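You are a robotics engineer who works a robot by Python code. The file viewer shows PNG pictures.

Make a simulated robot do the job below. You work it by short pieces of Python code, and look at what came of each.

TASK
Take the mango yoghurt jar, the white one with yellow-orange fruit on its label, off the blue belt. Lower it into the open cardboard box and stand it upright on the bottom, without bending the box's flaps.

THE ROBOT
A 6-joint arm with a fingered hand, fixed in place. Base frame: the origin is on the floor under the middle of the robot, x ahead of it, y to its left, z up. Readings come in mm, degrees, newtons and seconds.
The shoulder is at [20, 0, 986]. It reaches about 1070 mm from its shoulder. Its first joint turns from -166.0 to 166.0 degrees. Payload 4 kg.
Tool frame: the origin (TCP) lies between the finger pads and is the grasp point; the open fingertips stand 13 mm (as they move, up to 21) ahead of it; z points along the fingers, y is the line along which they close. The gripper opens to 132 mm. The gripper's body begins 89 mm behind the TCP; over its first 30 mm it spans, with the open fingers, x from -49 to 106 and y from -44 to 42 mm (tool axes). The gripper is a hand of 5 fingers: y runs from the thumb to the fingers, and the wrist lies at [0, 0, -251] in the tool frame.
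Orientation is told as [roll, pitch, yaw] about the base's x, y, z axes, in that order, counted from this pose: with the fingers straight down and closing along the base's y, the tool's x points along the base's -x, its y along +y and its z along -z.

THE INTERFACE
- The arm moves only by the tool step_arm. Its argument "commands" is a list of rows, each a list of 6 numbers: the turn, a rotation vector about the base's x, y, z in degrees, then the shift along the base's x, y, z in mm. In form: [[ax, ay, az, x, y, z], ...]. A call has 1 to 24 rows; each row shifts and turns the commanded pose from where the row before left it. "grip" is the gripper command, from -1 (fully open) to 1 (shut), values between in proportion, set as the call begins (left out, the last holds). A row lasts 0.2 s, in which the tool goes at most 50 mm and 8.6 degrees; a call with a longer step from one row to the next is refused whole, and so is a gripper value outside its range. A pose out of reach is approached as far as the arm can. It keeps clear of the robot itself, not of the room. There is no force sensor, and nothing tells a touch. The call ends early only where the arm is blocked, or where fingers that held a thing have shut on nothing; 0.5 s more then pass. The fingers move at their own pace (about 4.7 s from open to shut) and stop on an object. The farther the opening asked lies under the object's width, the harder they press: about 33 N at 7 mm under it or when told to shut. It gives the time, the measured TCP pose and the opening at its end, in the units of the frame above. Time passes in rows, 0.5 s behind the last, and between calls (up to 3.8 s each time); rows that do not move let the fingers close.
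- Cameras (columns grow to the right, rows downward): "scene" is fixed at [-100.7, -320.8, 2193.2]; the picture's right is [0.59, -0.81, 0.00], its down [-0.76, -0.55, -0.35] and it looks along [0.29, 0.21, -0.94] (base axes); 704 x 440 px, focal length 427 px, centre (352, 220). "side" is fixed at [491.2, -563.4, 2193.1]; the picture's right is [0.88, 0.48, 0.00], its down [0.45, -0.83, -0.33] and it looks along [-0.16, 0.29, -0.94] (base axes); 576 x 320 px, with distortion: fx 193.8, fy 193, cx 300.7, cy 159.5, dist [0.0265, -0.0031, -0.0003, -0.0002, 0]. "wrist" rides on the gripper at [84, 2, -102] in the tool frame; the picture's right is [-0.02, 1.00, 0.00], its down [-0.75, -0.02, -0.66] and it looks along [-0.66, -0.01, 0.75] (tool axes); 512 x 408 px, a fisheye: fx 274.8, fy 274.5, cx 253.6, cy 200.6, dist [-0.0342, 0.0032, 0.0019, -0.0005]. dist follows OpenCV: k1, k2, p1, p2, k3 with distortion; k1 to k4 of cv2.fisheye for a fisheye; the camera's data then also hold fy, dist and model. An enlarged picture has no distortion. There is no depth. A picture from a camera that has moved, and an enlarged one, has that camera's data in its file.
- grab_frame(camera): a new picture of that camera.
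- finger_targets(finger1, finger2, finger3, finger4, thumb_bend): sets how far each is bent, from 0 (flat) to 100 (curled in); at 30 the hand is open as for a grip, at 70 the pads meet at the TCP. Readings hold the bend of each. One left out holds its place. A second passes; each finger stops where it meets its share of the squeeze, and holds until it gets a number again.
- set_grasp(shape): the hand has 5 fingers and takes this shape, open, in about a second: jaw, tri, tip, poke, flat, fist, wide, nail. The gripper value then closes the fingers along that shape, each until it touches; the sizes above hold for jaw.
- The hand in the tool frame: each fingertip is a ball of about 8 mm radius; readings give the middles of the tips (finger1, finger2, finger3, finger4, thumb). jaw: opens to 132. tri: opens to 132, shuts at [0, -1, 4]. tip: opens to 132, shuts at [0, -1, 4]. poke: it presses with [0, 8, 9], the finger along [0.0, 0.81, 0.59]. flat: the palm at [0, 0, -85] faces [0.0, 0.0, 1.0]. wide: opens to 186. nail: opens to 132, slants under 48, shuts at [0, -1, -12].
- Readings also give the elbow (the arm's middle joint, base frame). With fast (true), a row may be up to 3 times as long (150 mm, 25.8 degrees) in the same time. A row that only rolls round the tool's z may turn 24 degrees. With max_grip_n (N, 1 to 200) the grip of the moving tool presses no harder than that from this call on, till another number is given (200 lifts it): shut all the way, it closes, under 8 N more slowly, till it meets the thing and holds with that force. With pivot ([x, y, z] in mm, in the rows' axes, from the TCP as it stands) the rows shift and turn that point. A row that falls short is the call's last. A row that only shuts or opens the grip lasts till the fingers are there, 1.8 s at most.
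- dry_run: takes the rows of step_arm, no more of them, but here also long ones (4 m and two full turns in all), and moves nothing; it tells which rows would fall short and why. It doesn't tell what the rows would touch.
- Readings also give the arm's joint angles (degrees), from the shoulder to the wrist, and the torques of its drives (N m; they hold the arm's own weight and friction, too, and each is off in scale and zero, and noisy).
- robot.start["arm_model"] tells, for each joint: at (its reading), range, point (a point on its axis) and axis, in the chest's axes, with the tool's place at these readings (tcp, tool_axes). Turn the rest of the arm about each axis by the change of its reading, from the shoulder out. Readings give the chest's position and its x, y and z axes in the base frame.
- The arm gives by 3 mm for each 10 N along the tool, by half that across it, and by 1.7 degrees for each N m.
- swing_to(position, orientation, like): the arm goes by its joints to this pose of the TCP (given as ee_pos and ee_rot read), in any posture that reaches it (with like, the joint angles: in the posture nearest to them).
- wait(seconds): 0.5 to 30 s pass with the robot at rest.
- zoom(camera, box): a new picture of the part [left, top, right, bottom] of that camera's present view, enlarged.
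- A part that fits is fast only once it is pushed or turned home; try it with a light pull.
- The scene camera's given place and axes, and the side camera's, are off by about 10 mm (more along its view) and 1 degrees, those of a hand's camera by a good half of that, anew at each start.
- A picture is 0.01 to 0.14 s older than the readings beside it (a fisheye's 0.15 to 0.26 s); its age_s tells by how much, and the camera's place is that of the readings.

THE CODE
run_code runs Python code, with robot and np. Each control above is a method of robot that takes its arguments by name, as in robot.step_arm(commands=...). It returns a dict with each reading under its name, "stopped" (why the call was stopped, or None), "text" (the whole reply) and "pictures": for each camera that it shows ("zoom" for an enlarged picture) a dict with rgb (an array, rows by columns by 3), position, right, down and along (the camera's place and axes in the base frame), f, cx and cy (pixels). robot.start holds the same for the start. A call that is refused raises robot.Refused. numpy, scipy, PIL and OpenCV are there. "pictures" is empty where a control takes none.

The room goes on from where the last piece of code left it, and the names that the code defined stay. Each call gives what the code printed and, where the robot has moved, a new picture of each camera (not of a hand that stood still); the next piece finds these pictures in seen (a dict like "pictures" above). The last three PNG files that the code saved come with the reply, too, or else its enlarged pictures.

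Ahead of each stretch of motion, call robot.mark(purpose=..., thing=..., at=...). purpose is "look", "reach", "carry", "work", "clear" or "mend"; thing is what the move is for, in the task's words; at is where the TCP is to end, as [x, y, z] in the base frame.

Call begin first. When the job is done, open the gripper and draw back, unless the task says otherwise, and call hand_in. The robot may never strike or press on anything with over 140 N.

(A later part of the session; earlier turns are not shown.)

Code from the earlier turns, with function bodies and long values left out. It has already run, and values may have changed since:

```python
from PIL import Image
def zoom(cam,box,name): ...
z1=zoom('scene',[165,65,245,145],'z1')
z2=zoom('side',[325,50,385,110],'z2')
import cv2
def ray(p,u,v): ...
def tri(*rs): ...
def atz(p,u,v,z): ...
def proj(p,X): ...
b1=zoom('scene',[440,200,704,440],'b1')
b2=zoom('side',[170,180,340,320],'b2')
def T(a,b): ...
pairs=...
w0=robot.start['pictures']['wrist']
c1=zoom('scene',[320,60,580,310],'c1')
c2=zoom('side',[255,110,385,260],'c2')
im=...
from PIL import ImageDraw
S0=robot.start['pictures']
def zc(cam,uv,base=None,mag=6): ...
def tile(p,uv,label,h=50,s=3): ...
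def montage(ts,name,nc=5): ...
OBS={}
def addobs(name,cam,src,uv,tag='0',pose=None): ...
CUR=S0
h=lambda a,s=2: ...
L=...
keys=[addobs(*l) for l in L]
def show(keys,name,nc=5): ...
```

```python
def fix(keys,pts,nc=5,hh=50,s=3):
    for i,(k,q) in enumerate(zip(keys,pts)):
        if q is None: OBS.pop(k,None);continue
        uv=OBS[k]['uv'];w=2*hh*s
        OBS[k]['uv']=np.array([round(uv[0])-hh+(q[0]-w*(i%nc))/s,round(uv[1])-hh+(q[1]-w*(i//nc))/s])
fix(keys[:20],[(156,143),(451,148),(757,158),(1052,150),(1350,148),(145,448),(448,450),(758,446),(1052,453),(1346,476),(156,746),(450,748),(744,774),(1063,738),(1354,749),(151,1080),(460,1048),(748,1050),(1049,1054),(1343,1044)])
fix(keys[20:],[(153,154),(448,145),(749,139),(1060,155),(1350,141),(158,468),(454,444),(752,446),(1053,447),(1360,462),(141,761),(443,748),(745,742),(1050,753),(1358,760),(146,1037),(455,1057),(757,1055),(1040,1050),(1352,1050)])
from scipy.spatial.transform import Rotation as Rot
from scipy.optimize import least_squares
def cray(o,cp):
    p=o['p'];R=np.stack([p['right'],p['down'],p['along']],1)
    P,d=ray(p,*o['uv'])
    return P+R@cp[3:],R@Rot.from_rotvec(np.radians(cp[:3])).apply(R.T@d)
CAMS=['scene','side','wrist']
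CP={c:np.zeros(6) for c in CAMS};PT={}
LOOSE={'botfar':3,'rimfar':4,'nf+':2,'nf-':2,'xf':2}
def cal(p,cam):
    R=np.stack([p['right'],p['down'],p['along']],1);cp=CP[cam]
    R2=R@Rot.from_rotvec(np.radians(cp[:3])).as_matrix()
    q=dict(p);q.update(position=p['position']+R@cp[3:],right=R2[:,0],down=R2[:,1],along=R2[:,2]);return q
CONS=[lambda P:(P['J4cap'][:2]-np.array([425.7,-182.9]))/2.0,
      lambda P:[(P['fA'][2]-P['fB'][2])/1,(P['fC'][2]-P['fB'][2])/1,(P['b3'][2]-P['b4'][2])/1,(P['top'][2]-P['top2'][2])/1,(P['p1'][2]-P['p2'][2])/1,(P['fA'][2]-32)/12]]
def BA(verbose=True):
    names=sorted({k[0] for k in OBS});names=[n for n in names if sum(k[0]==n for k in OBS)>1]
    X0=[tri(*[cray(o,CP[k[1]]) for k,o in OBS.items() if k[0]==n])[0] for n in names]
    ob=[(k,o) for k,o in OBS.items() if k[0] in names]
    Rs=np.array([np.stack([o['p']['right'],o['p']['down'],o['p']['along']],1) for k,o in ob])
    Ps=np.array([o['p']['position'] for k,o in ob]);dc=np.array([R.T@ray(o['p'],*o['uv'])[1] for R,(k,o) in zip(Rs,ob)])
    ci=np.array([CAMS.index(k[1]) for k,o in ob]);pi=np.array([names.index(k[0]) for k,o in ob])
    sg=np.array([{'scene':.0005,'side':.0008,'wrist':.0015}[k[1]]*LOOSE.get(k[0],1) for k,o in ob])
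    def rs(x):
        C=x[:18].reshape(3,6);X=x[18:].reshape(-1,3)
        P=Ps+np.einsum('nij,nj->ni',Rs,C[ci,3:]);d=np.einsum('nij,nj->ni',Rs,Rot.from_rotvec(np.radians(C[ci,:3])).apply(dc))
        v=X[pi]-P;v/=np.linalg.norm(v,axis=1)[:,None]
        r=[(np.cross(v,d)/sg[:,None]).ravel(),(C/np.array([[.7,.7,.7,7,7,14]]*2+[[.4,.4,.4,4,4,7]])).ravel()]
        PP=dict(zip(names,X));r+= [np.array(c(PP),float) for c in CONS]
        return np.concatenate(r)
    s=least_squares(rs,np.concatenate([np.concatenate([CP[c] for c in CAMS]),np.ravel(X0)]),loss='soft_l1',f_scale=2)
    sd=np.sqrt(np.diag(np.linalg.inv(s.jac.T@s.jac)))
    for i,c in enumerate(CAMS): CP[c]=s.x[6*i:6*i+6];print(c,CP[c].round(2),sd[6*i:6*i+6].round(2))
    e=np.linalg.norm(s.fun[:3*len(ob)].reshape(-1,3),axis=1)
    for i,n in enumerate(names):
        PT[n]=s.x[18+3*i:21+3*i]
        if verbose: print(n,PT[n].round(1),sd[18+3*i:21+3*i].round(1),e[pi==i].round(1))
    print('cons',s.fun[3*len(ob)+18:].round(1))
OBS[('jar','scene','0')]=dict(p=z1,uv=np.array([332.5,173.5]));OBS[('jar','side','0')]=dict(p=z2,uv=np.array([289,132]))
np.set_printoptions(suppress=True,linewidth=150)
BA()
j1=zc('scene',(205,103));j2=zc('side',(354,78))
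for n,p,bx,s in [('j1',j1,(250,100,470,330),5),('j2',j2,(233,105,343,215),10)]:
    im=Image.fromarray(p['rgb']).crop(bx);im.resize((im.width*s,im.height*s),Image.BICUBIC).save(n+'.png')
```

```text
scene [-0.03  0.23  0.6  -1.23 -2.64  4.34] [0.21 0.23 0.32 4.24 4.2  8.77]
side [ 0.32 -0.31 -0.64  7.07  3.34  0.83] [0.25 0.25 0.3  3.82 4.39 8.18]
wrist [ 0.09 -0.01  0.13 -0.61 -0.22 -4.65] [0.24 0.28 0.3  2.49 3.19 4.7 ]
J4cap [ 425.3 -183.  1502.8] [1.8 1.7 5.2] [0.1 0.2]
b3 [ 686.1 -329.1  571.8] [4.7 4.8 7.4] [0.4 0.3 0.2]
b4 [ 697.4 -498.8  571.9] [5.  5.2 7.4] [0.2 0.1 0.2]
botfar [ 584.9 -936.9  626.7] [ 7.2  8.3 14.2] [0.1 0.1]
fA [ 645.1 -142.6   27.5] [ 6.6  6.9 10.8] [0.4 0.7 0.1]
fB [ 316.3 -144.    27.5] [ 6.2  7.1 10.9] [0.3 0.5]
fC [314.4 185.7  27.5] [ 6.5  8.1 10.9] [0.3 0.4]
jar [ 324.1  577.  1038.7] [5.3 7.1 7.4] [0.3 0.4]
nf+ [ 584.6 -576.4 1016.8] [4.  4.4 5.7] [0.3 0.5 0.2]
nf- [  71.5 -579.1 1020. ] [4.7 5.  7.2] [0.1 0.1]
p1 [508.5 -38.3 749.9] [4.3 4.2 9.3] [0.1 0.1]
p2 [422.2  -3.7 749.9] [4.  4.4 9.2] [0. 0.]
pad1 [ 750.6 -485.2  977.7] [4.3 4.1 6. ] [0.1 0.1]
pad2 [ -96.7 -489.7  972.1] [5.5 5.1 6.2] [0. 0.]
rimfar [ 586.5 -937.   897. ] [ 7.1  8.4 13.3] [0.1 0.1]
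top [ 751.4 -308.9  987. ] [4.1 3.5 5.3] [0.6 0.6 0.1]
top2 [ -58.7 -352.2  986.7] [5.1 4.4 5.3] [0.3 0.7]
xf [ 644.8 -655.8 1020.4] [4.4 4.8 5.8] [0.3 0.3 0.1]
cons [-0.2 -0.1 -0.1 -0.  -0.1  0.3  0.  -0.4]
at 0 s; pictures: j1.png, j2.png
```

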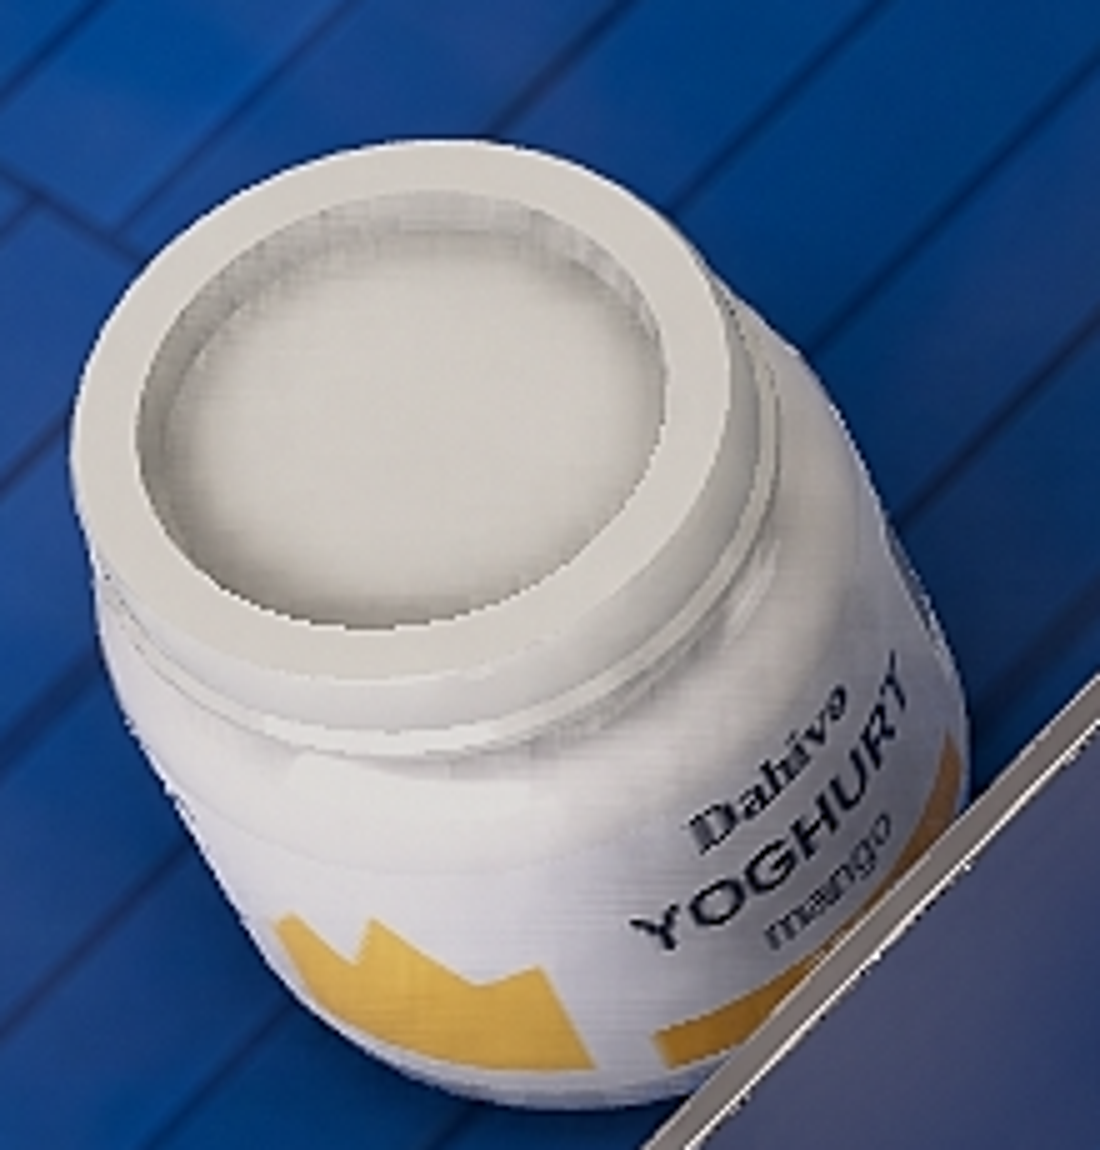

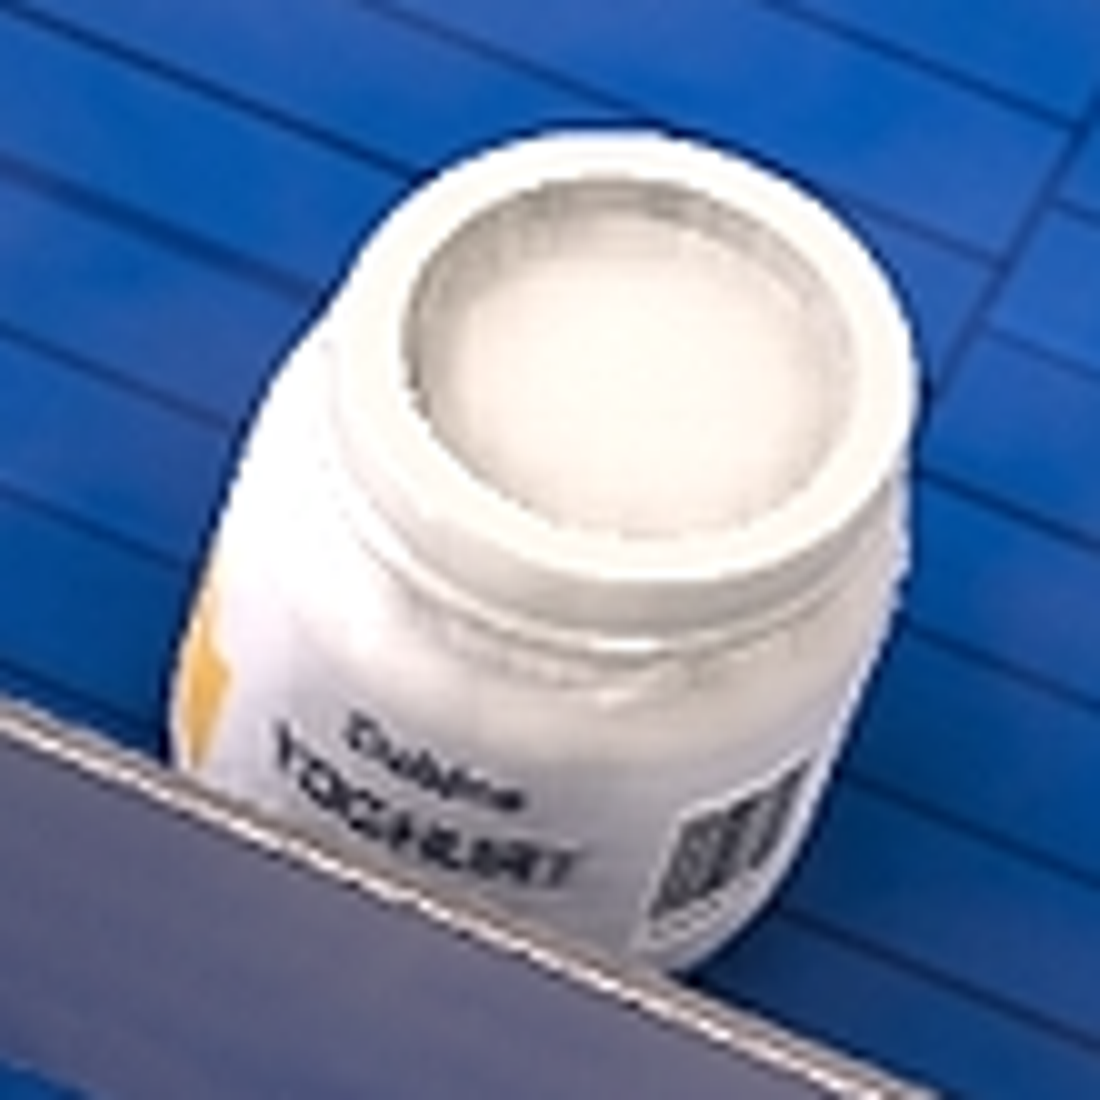

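```python
OBS[('jar','scene','0')]=dict(p=j1,uv=np.array([250+401/5,100+409/5]));OBS[('jar','side','0')]=dict(p=j2,uv=np.array([233+629/10,105+354/10]))
BA(False);print(PT['jar'])
def circ(p,c,r,n=72):
    return np.array([proj(p,np.array(c)+[r*np.cos(a),r*np.sin(a),0]) for a in np.linspace(0,2*np.pi,n)])
J=PT['jar']
ims=[]
for cam,p,bx,s in [('scene',j1,(250,100,470,320),4),('side',j2,(233,105,343,215),8)]:
    im=Image.fromarray(p['rgb']).crop(bx);im=im.resize((im.width*s,im.height*s),Image.BICUBIC);d=ImageDraw.Draw(im)
    for dz,r,col in [(0,35.5,'red'),(-12,37,'green'),(-40,42,'cyan'),(-92,42,'yellow'),(-102,40,'magenta')]:
        q=(circ(cal(p,cam),J+[0,0,dz],r)-bx[:2])*s;d.line([tuple(a) for a in q],fill=col)
    ims.append(im)
montage(ims,'jj.png',2)
e1=robot.zoom(camera='scene',box=[470,295,640,440])['pictures']['zoom']
e2=robot.zoom(camera='side',box=[205,198,315,288])['pictures']['zoom']
for n,p in [('e1',e1),('e2',e2)]:
    a=(255*(p['rgb']/255.)**0.65).astype(np.uint8)
    im=Image.fromarray(a);im.resize((int(im.width*2.5),int(im.height*2.5)),Image.BICUBIC).save(n+'.png')
```

```text
scene [-0.04  0.22  0.61 -1.02 -2.96  4.37] [0.21 0.23 0.32 4.24 4.22 8.78]
side [ 0.31 -0.31 -0.64  7.16  3.16  1.21] [0.25 0.25 0.3  3.83 4.38 8.19]
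wrist [ 0.1  -0.01  0.13 -0.56 -0.21 -4.76] [0.24 0.28 0.3  2.49 3.19 4.71]
cons [-0.2 -0.1 -0.1 -0.  -0.1  0.3  0.  -0.4]
[ 324.01213469  577.66795571 1038.48993698]
at 0 s; pictures: jj.png, e1.png, e2.png
```

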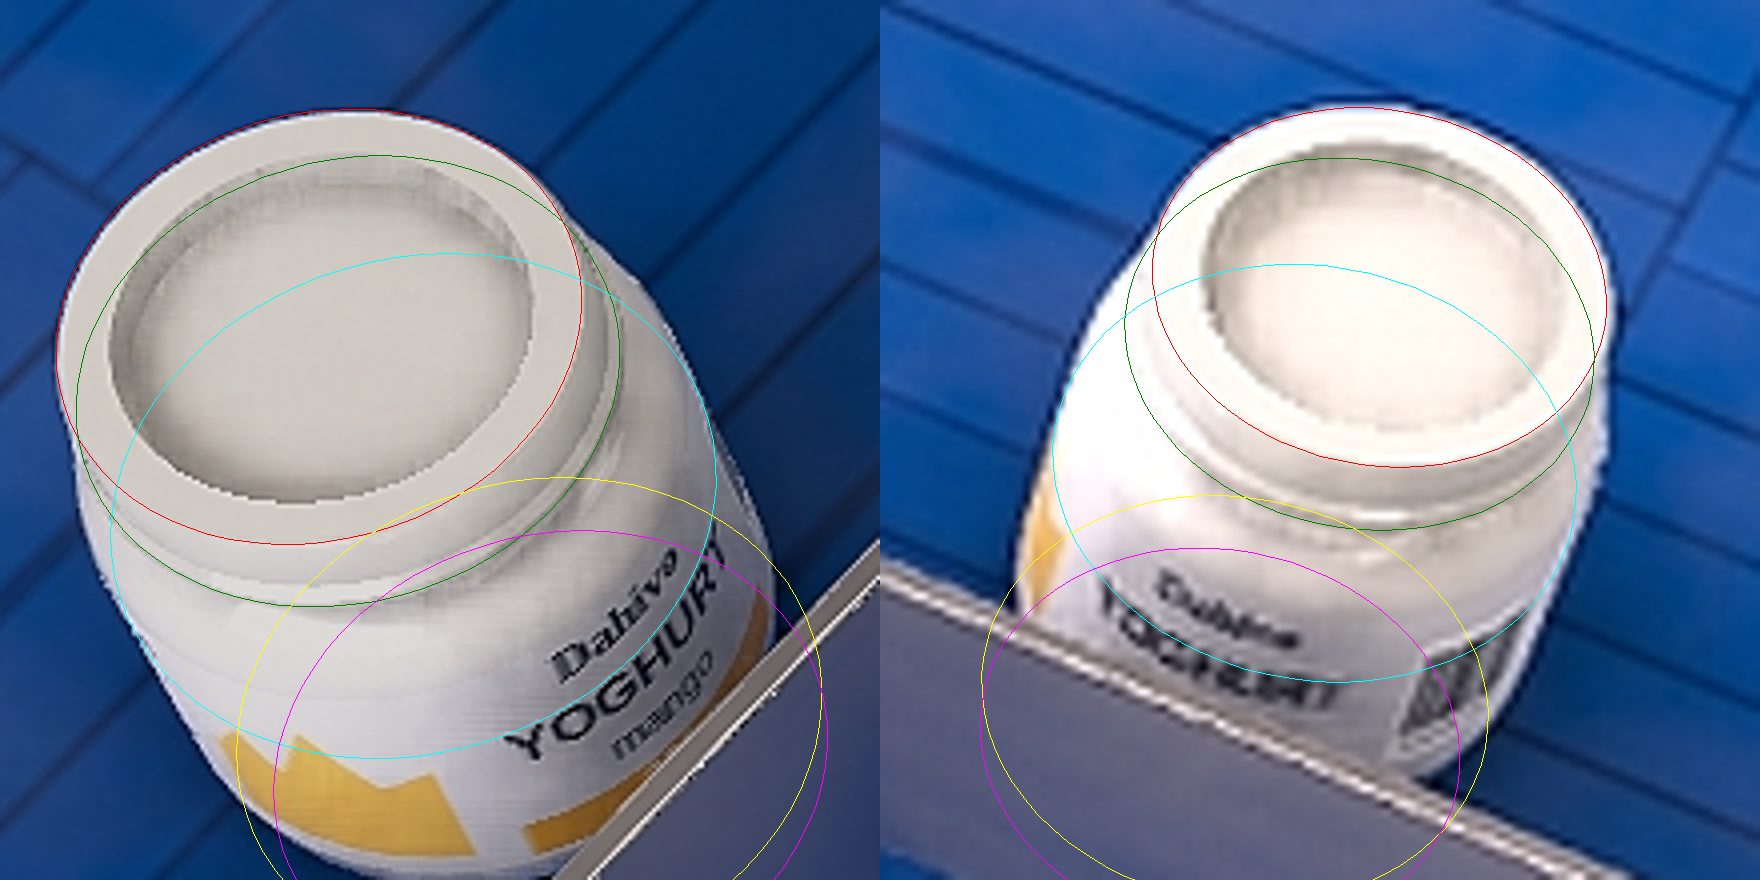

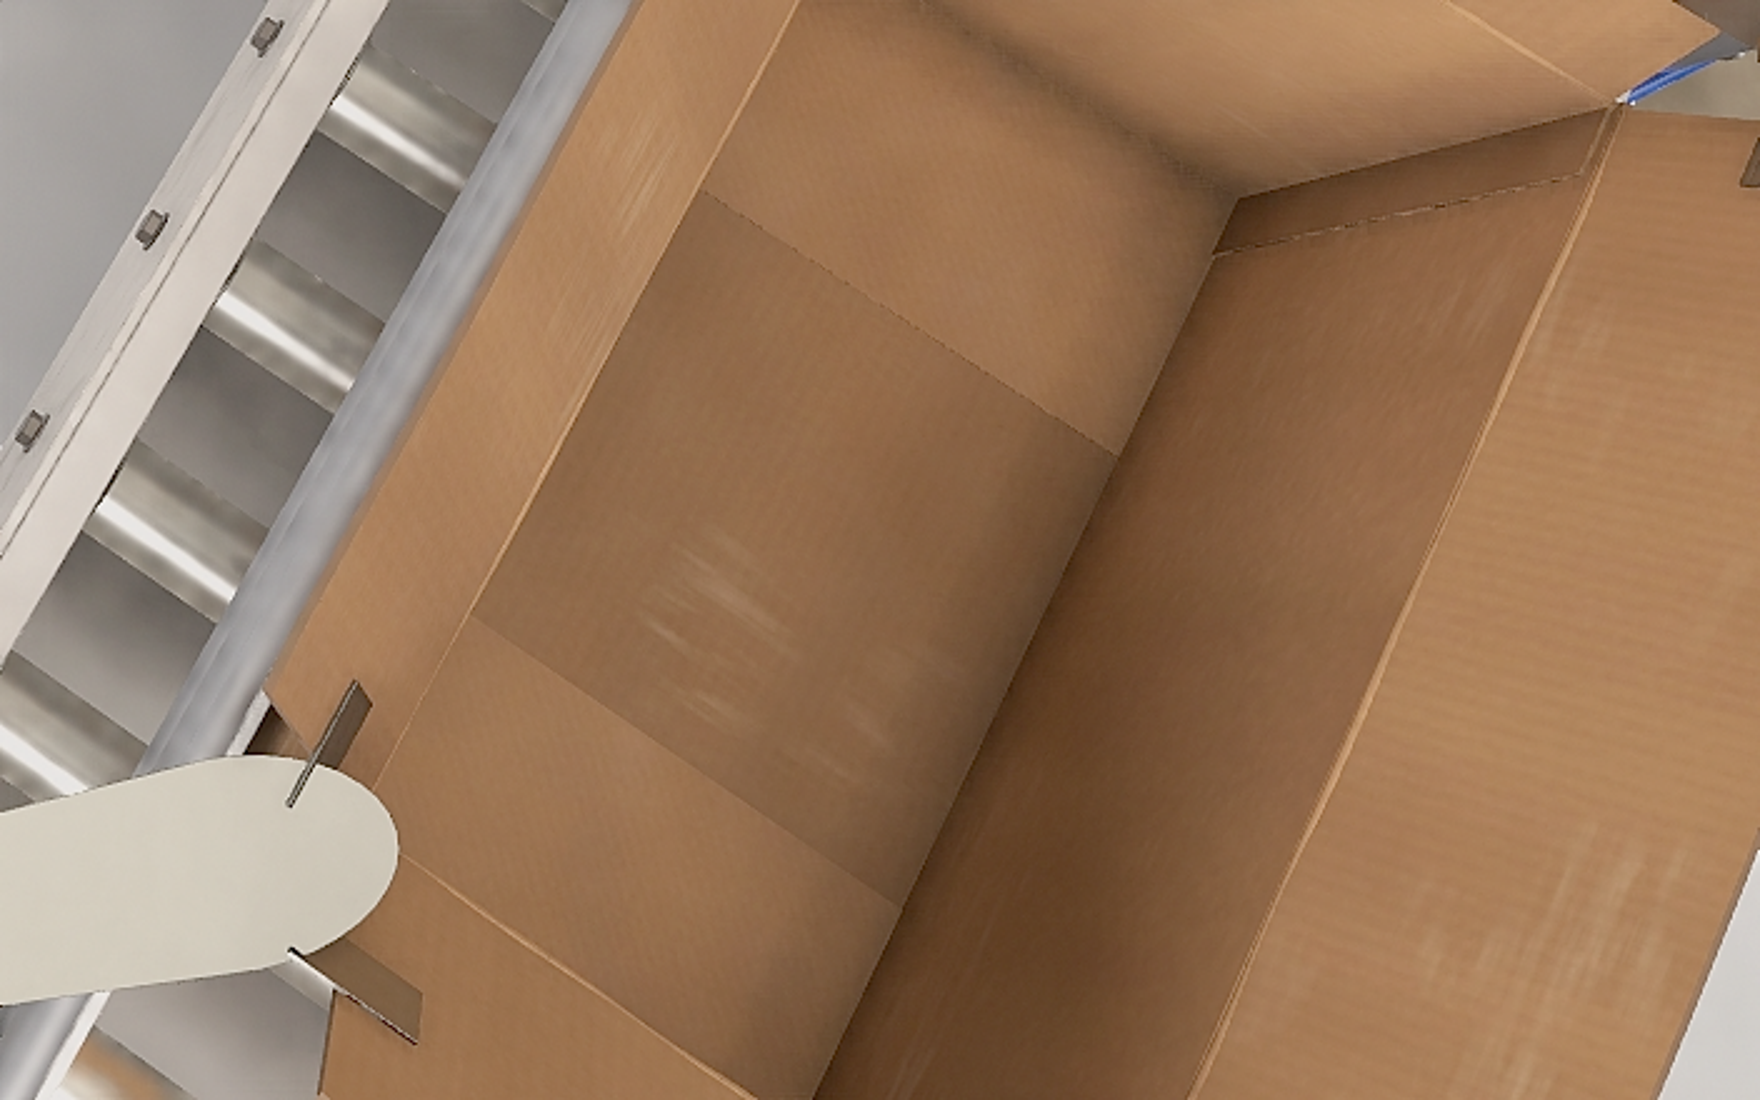

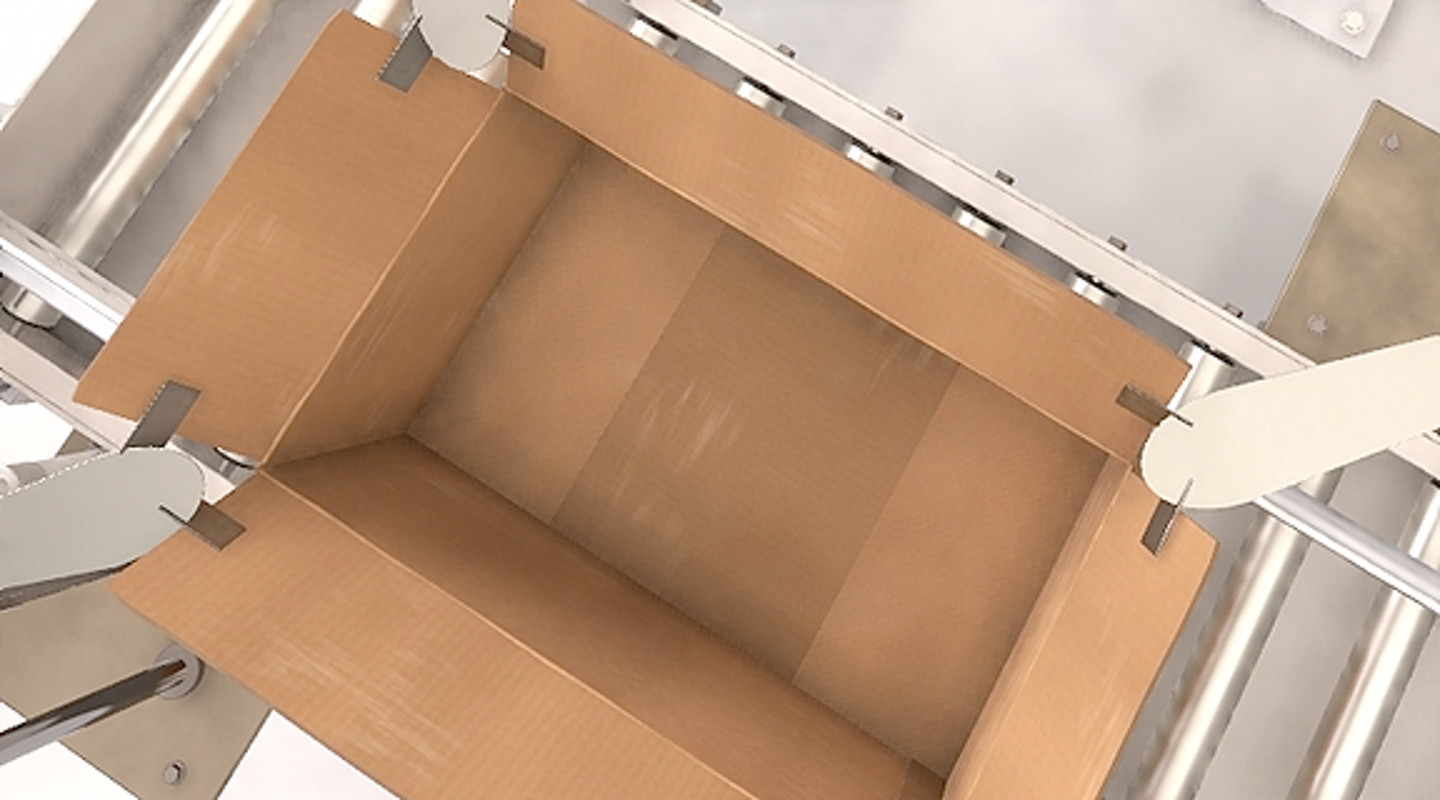

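```python
E1,E2=cal(e1,'scene'),cal(e2,'side')
for n,a,b in [('tab',(1212,256),(911,759)),('fe1',(1117,457),(793,681)),('fe2',(902,908),(551,521)),('clipA',(291,804),(487,16)),('clipB',(356,682),(545,46)),('clipC',(291,950),(421,8))]:
    print(n,tri(ray(E1,*h(a,2.5)),ray(E2,*h(b,2.5))))
for n,b in [('rim -x near',(503,90)),('rim +x near',(1133,464)),('rim -x far',(262,467))]:
    print(n,atz(E2,*h(b,2.5),897))
for a in [(800,0),(560,450),(375,790),(400,853),(752,1098)]: print('rim',atz(E1,*h(a,2.5),897))
print('bot -x far',atz(E2,*h((408,433),2.5),630))
# flap top edge
for a in [(632,0),(470,320),(350,540),(268,688)]: print('ft',atz(E1,*h(a,2.5),1020))
for b in [(580,0),(760,108),(960,226),(1185,365)]: print('ft2',atz(E2,*h(b,2.5),1020))
for b in [(342,10),(200,215),(75,402)]: print('-xflap',atz(E2,*h(b,2.5),1020))
# end rail
Z1,Z2=cal(z1,'scene'),cal(z2,'side')
for z in [980,1000,1020,1040]:
    print(z,atz(Z1,256,438,z),atz(Z1,678,0,z),atz(Z2,0,63,z),atz(Z2,576,312,z))
a1=robot.zoom(camera='scene',box=[290,60,520,240])['pictures']['zoom']
a2=robot.zoom(camera='side',box=[270,80,370,190])['pictures']['zoom']
a3=robot.zoom(camera='scene',box=[230,0,360,90])['pictures']['zoom']
for n,p in [('a1',a1),('a2',a2),('a3',a3)]:
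    a=(255*(p['rgb']/255.)**0.65).astype(np.uint8)
    im=Image.fromarray(a);im.resize((int(im.width*2.5),int(im.height*2.5)),Image.BICUBIC).save(n+'.png')
```

```text
tab (array([ 554.2, -938.9,  621.9]), [0.5, 0.5])
fe1 (array([ 444.6, -939.5,  621.7]), [0.3, 0.3])
fe2 (array([ 212. , -937.8,  629.4]), [1.0, 1.0])
clipA (array([  52.2, -616.1,  967.4]), [0.0, 0.0])
clipB (array([ 100. , -614. ,  970.1]), [0.8, 0.8])
clipC (array([  11.6, -635. ,  976.4]), [1.6, 1.6])
rim -x near [  68. -657.  897.]
rim +x near [ 586.5 -651.2  897. ]
rim -x far [  71.  -941.1  897. ]
rim [ 438.2 -653.8  897. ]
rim [ 229.1 -655.9  897. ]
rim [  82.9 -656.3  897. ]
rim [  69.4 -674.1  897. ]
rim [  71.  -815.6  897. ]
bot -x far [  71.9 -940.3  630. ]
ft [ 352.1 -572.1 1020. ]
ft [ 218.7 -577.7 1020. ]
ft [ 130.3 -578.9 1020. ]
ft [  72.9 -579.3 1020. ]
ft2 [ 119.6 -574.8 1020. ]
ft2 [ 262.9 -575.3 1020. ]
ft2 [ 414.7 -574.8 1020. ]
ft2 [ 579.5 -577.4 1020. ]
-xflap [ -15.6 -657.8 1020. ]
-xflap [ -15.4 -807.1 1020. ]
-xflap [ -12.9 -932.5 1020. ]
980 [180.1 532.4 980. ] [571.7 532.4 980. ] [-117.6  544.1  980. ] [781.7 542.2 980. ]
1000 [ 175.5  518.3 1000. ] [ 560.6  518.4 1000. ] [-107.4  525.8 1000. ] [ 777.  524. 1000.]
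1020 [ 170.9  504.3 1020. ] [ 549.5  504.3 1020. ] [ -97.2  507.6 1020. ] [ 772.4  505.7 1020. ]
1040 [ 166.3  490.2 1040. ] [ 538.5  490.3 1040. ] [ -87.1  489.3 1040. ] [ 767.7  487.5 1040. ]
at 0 s; pictures: a1.png, a2.png, a3.png
```

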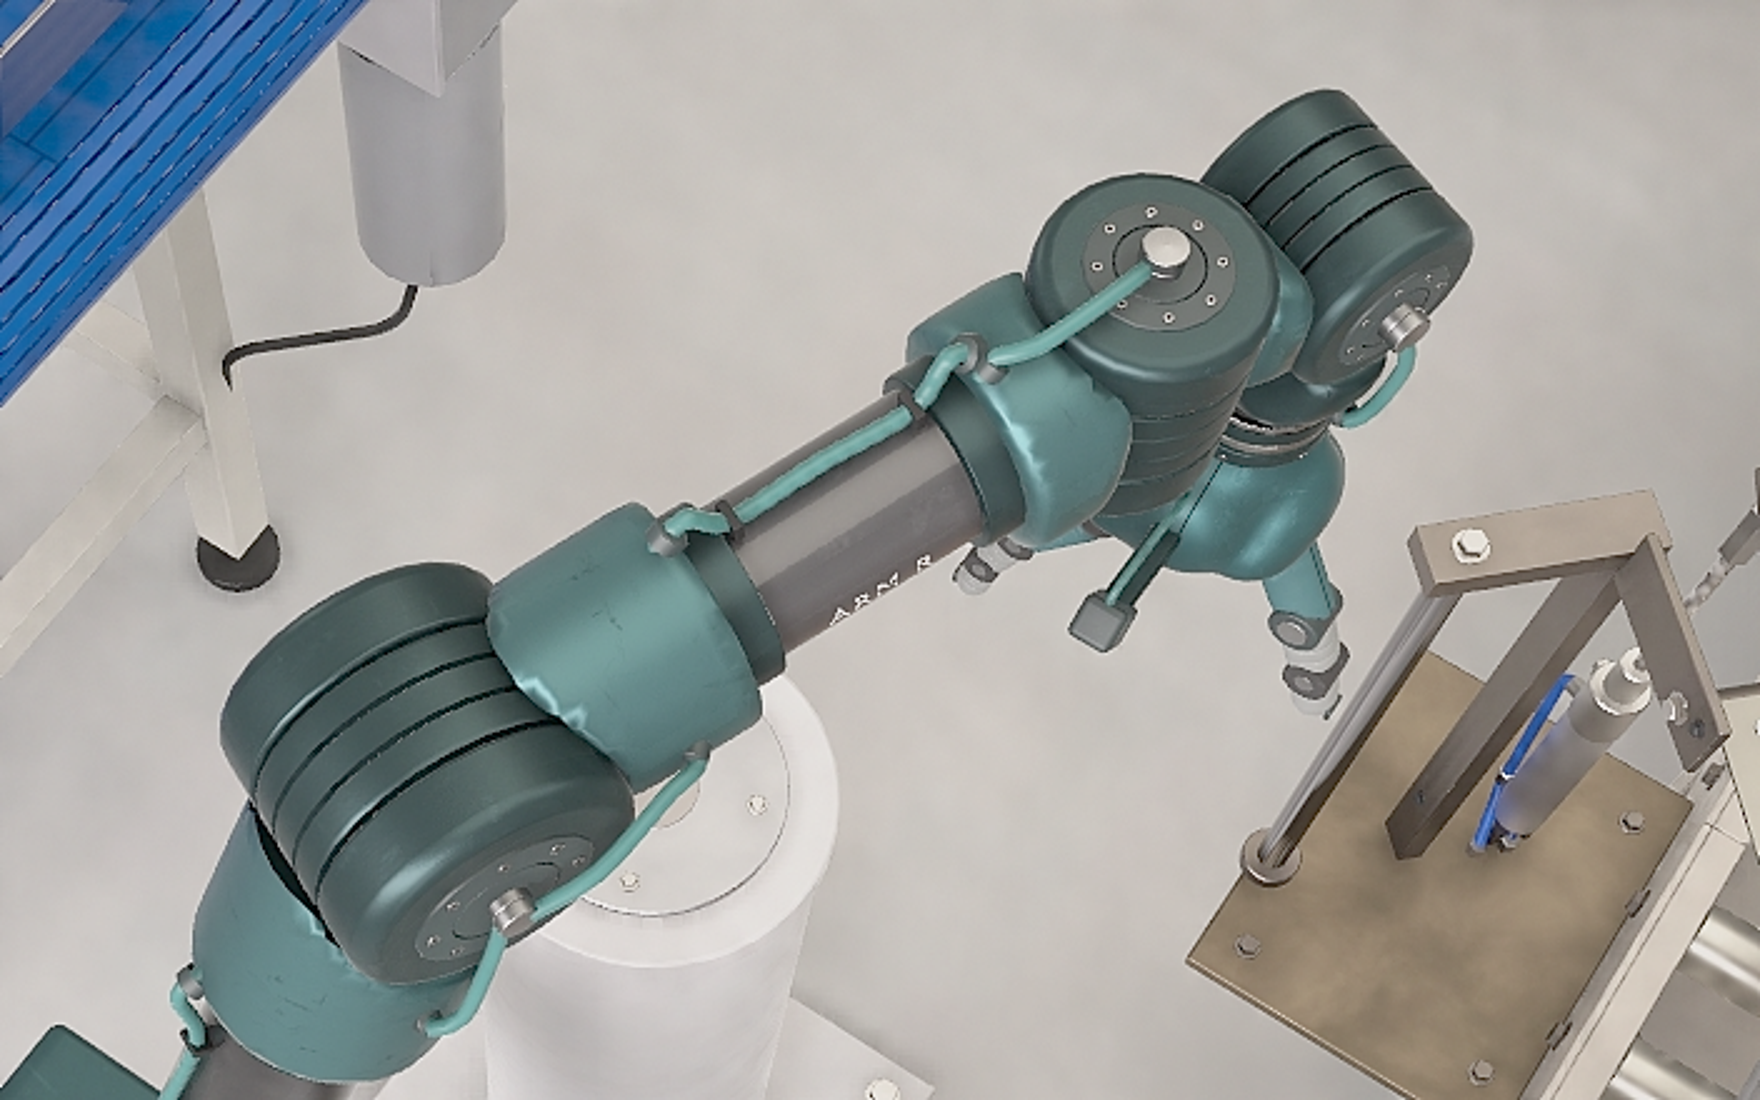

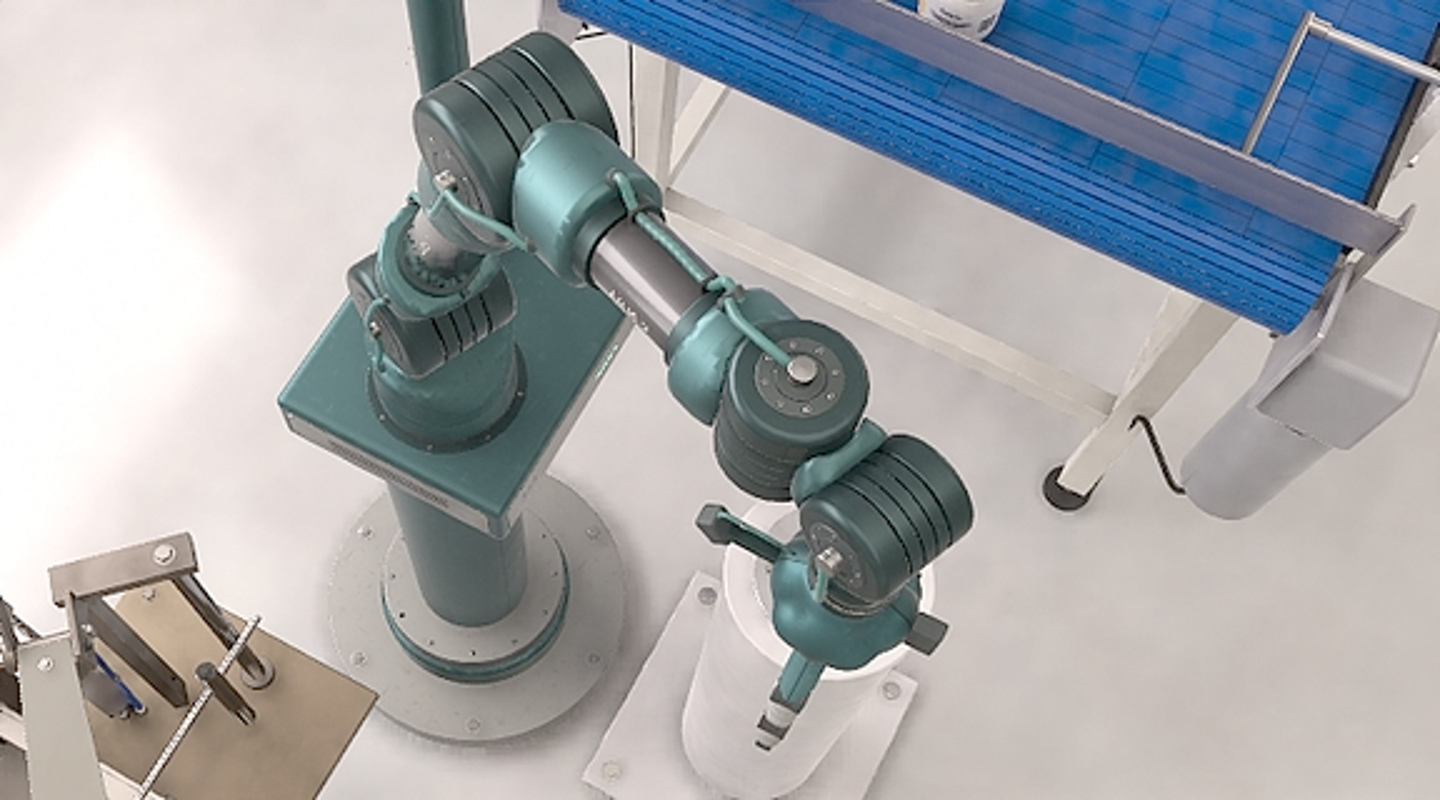

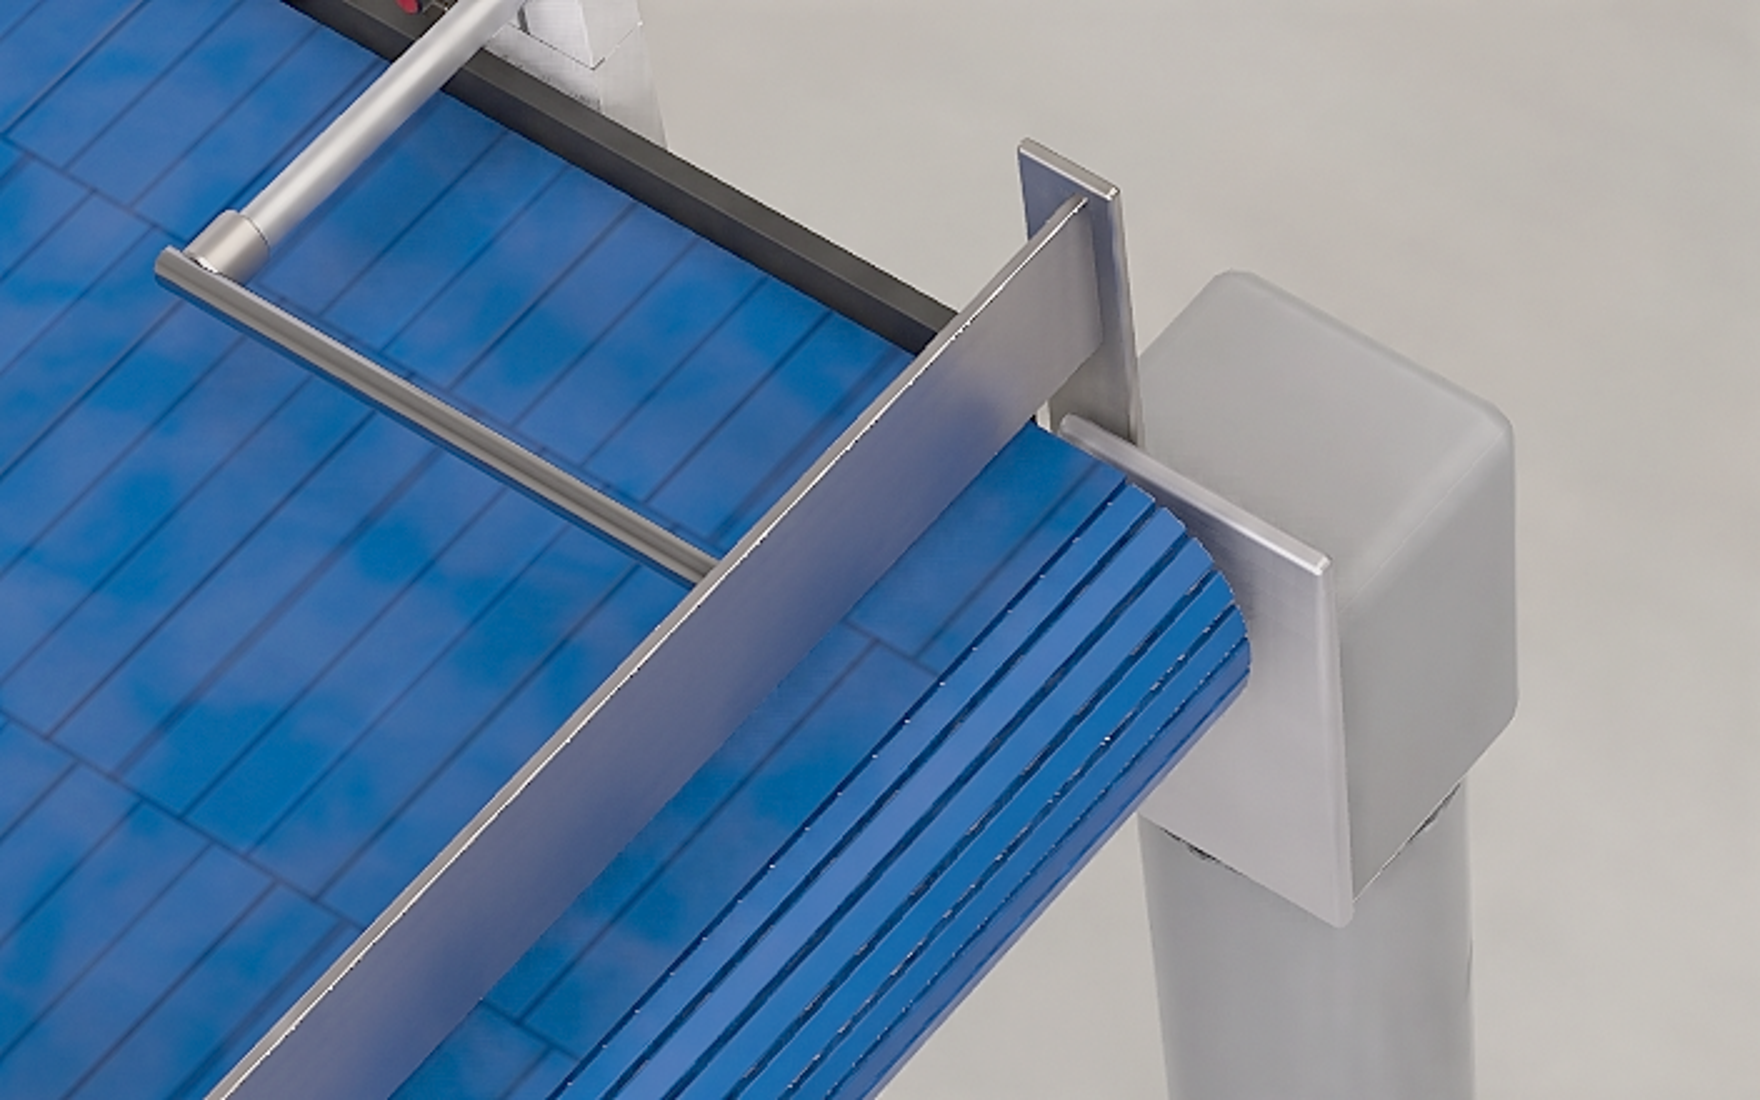

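```python
AM=robot.start['arm_model'];CH=np.array([0,0,986.])
q0=np.array(AM['at']);AP=np.array(AM['point'])+CH;AX=np.array(AM['axis'])
TCP0=np.array(AM['tcp'])+CH;RT0=np.array(AM['tool_axes']).T
def fkT(q):
    Ts=[];R=np.eye(3);t=np.zeros(3)
    for i in range(7):
        if i!=2:
            a=AX[i]/np.linalg.norm(AX[i]);Ri=Rot.from_rotvec(a*np.radians(q[i]-q0[i])).as_matrix()
            t=R@(AP[i]-Ri@AP[i])+t;R=R@Ri
        Ts.append((R,t))
    return Ts
def fk(q):
    R,t=fkT(q)[-1];return R@TCP0+t,R@RT0
def RT(rpy): return Rot.from_euler('xyz',rpy,degrees=True).as_matrix()@np.diag([-1,1,-1.])
def ik(p,R,qi):
    idx=[0,1,3,4,5,6]
    def f(x):
        q=np.zeros(7);q[idx]=x;pp,RR=fk(q)
        return np.r_[pp-p,Rot.from_matrix(RR@R.T).as_rotvec()*300]
    s=least_squares(f,np.array(qi,float)[idx],method='lm');q=np.zeros(7);q[idx]=s.x
    return q,np.linalg.norm(s.fun)
def ring(c,a,r,n=36):
    a=np.array(a,float);a/=np.linalg.norm(a);u=np.cross(a,[0.3,0.5,0.81]);u/=np.linalg.norm(u);v=np.cross(a,u)
    t=np.linspace(0,2*np.pi,n+1);return np.array(c)+r*(np.outer(np.cos(t),u)+np.outer(np.sin(t),v))
fa=AP[4]-AP[3];Lf=np.linalg.norm(fa);fa/=Lf;print(Lf)
rings=[(ring(AP[3]+fa*s,fa,r),c) for s,r,c in [(50,44,'red'),(97,42,'red'),(115,27,'yellow'),(198,27,'yellow'),(215,38,'red'),(240,40,'red')]]
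rings+=[(ring(AP[4]+AX[4]*s,AX[4],37),'lime') for s in (-42,42)]+[(ring(AP[5]+AX[5]*s,AX[5],37),'cyan') for s in (-38,38)]+[(ring(AP[3]+AX[3]*s,AX[3],50),'cyan') for s in (-52,52)]
for n,p,cam in [('a1',a1,'scene'),('a2',a2,'side')]:
    im=Image.open(n+'.png');d=ImageDraw.Draw(im);P=cal(p,cam)
    for r,c in rings: d.line([tuple(proj(P,x)*2.5) for x in r],fill=c,width=2)
    im.save(n+'o.png')
A2=cal(a2,'side')
for z in [1300,1330,1360]: print(z,atz(A2,930/2.5,635/2.5,z),atz(A2,712/2.5,522/2.5,z))
```

```text
276.1845397555772
1300 [ 564.6 -208.  1300. ] [ 401.5 -206.6 1300. ]
1330 [ 562.3 -219.9 1330. ] [ 404.8 -218.6 1330. ]
1360 [ 560.1 -231.8 1360. ] [ 408.1 -230.6 1360. ]
at 0 s; pictures: a1o.png, a2o.png
```

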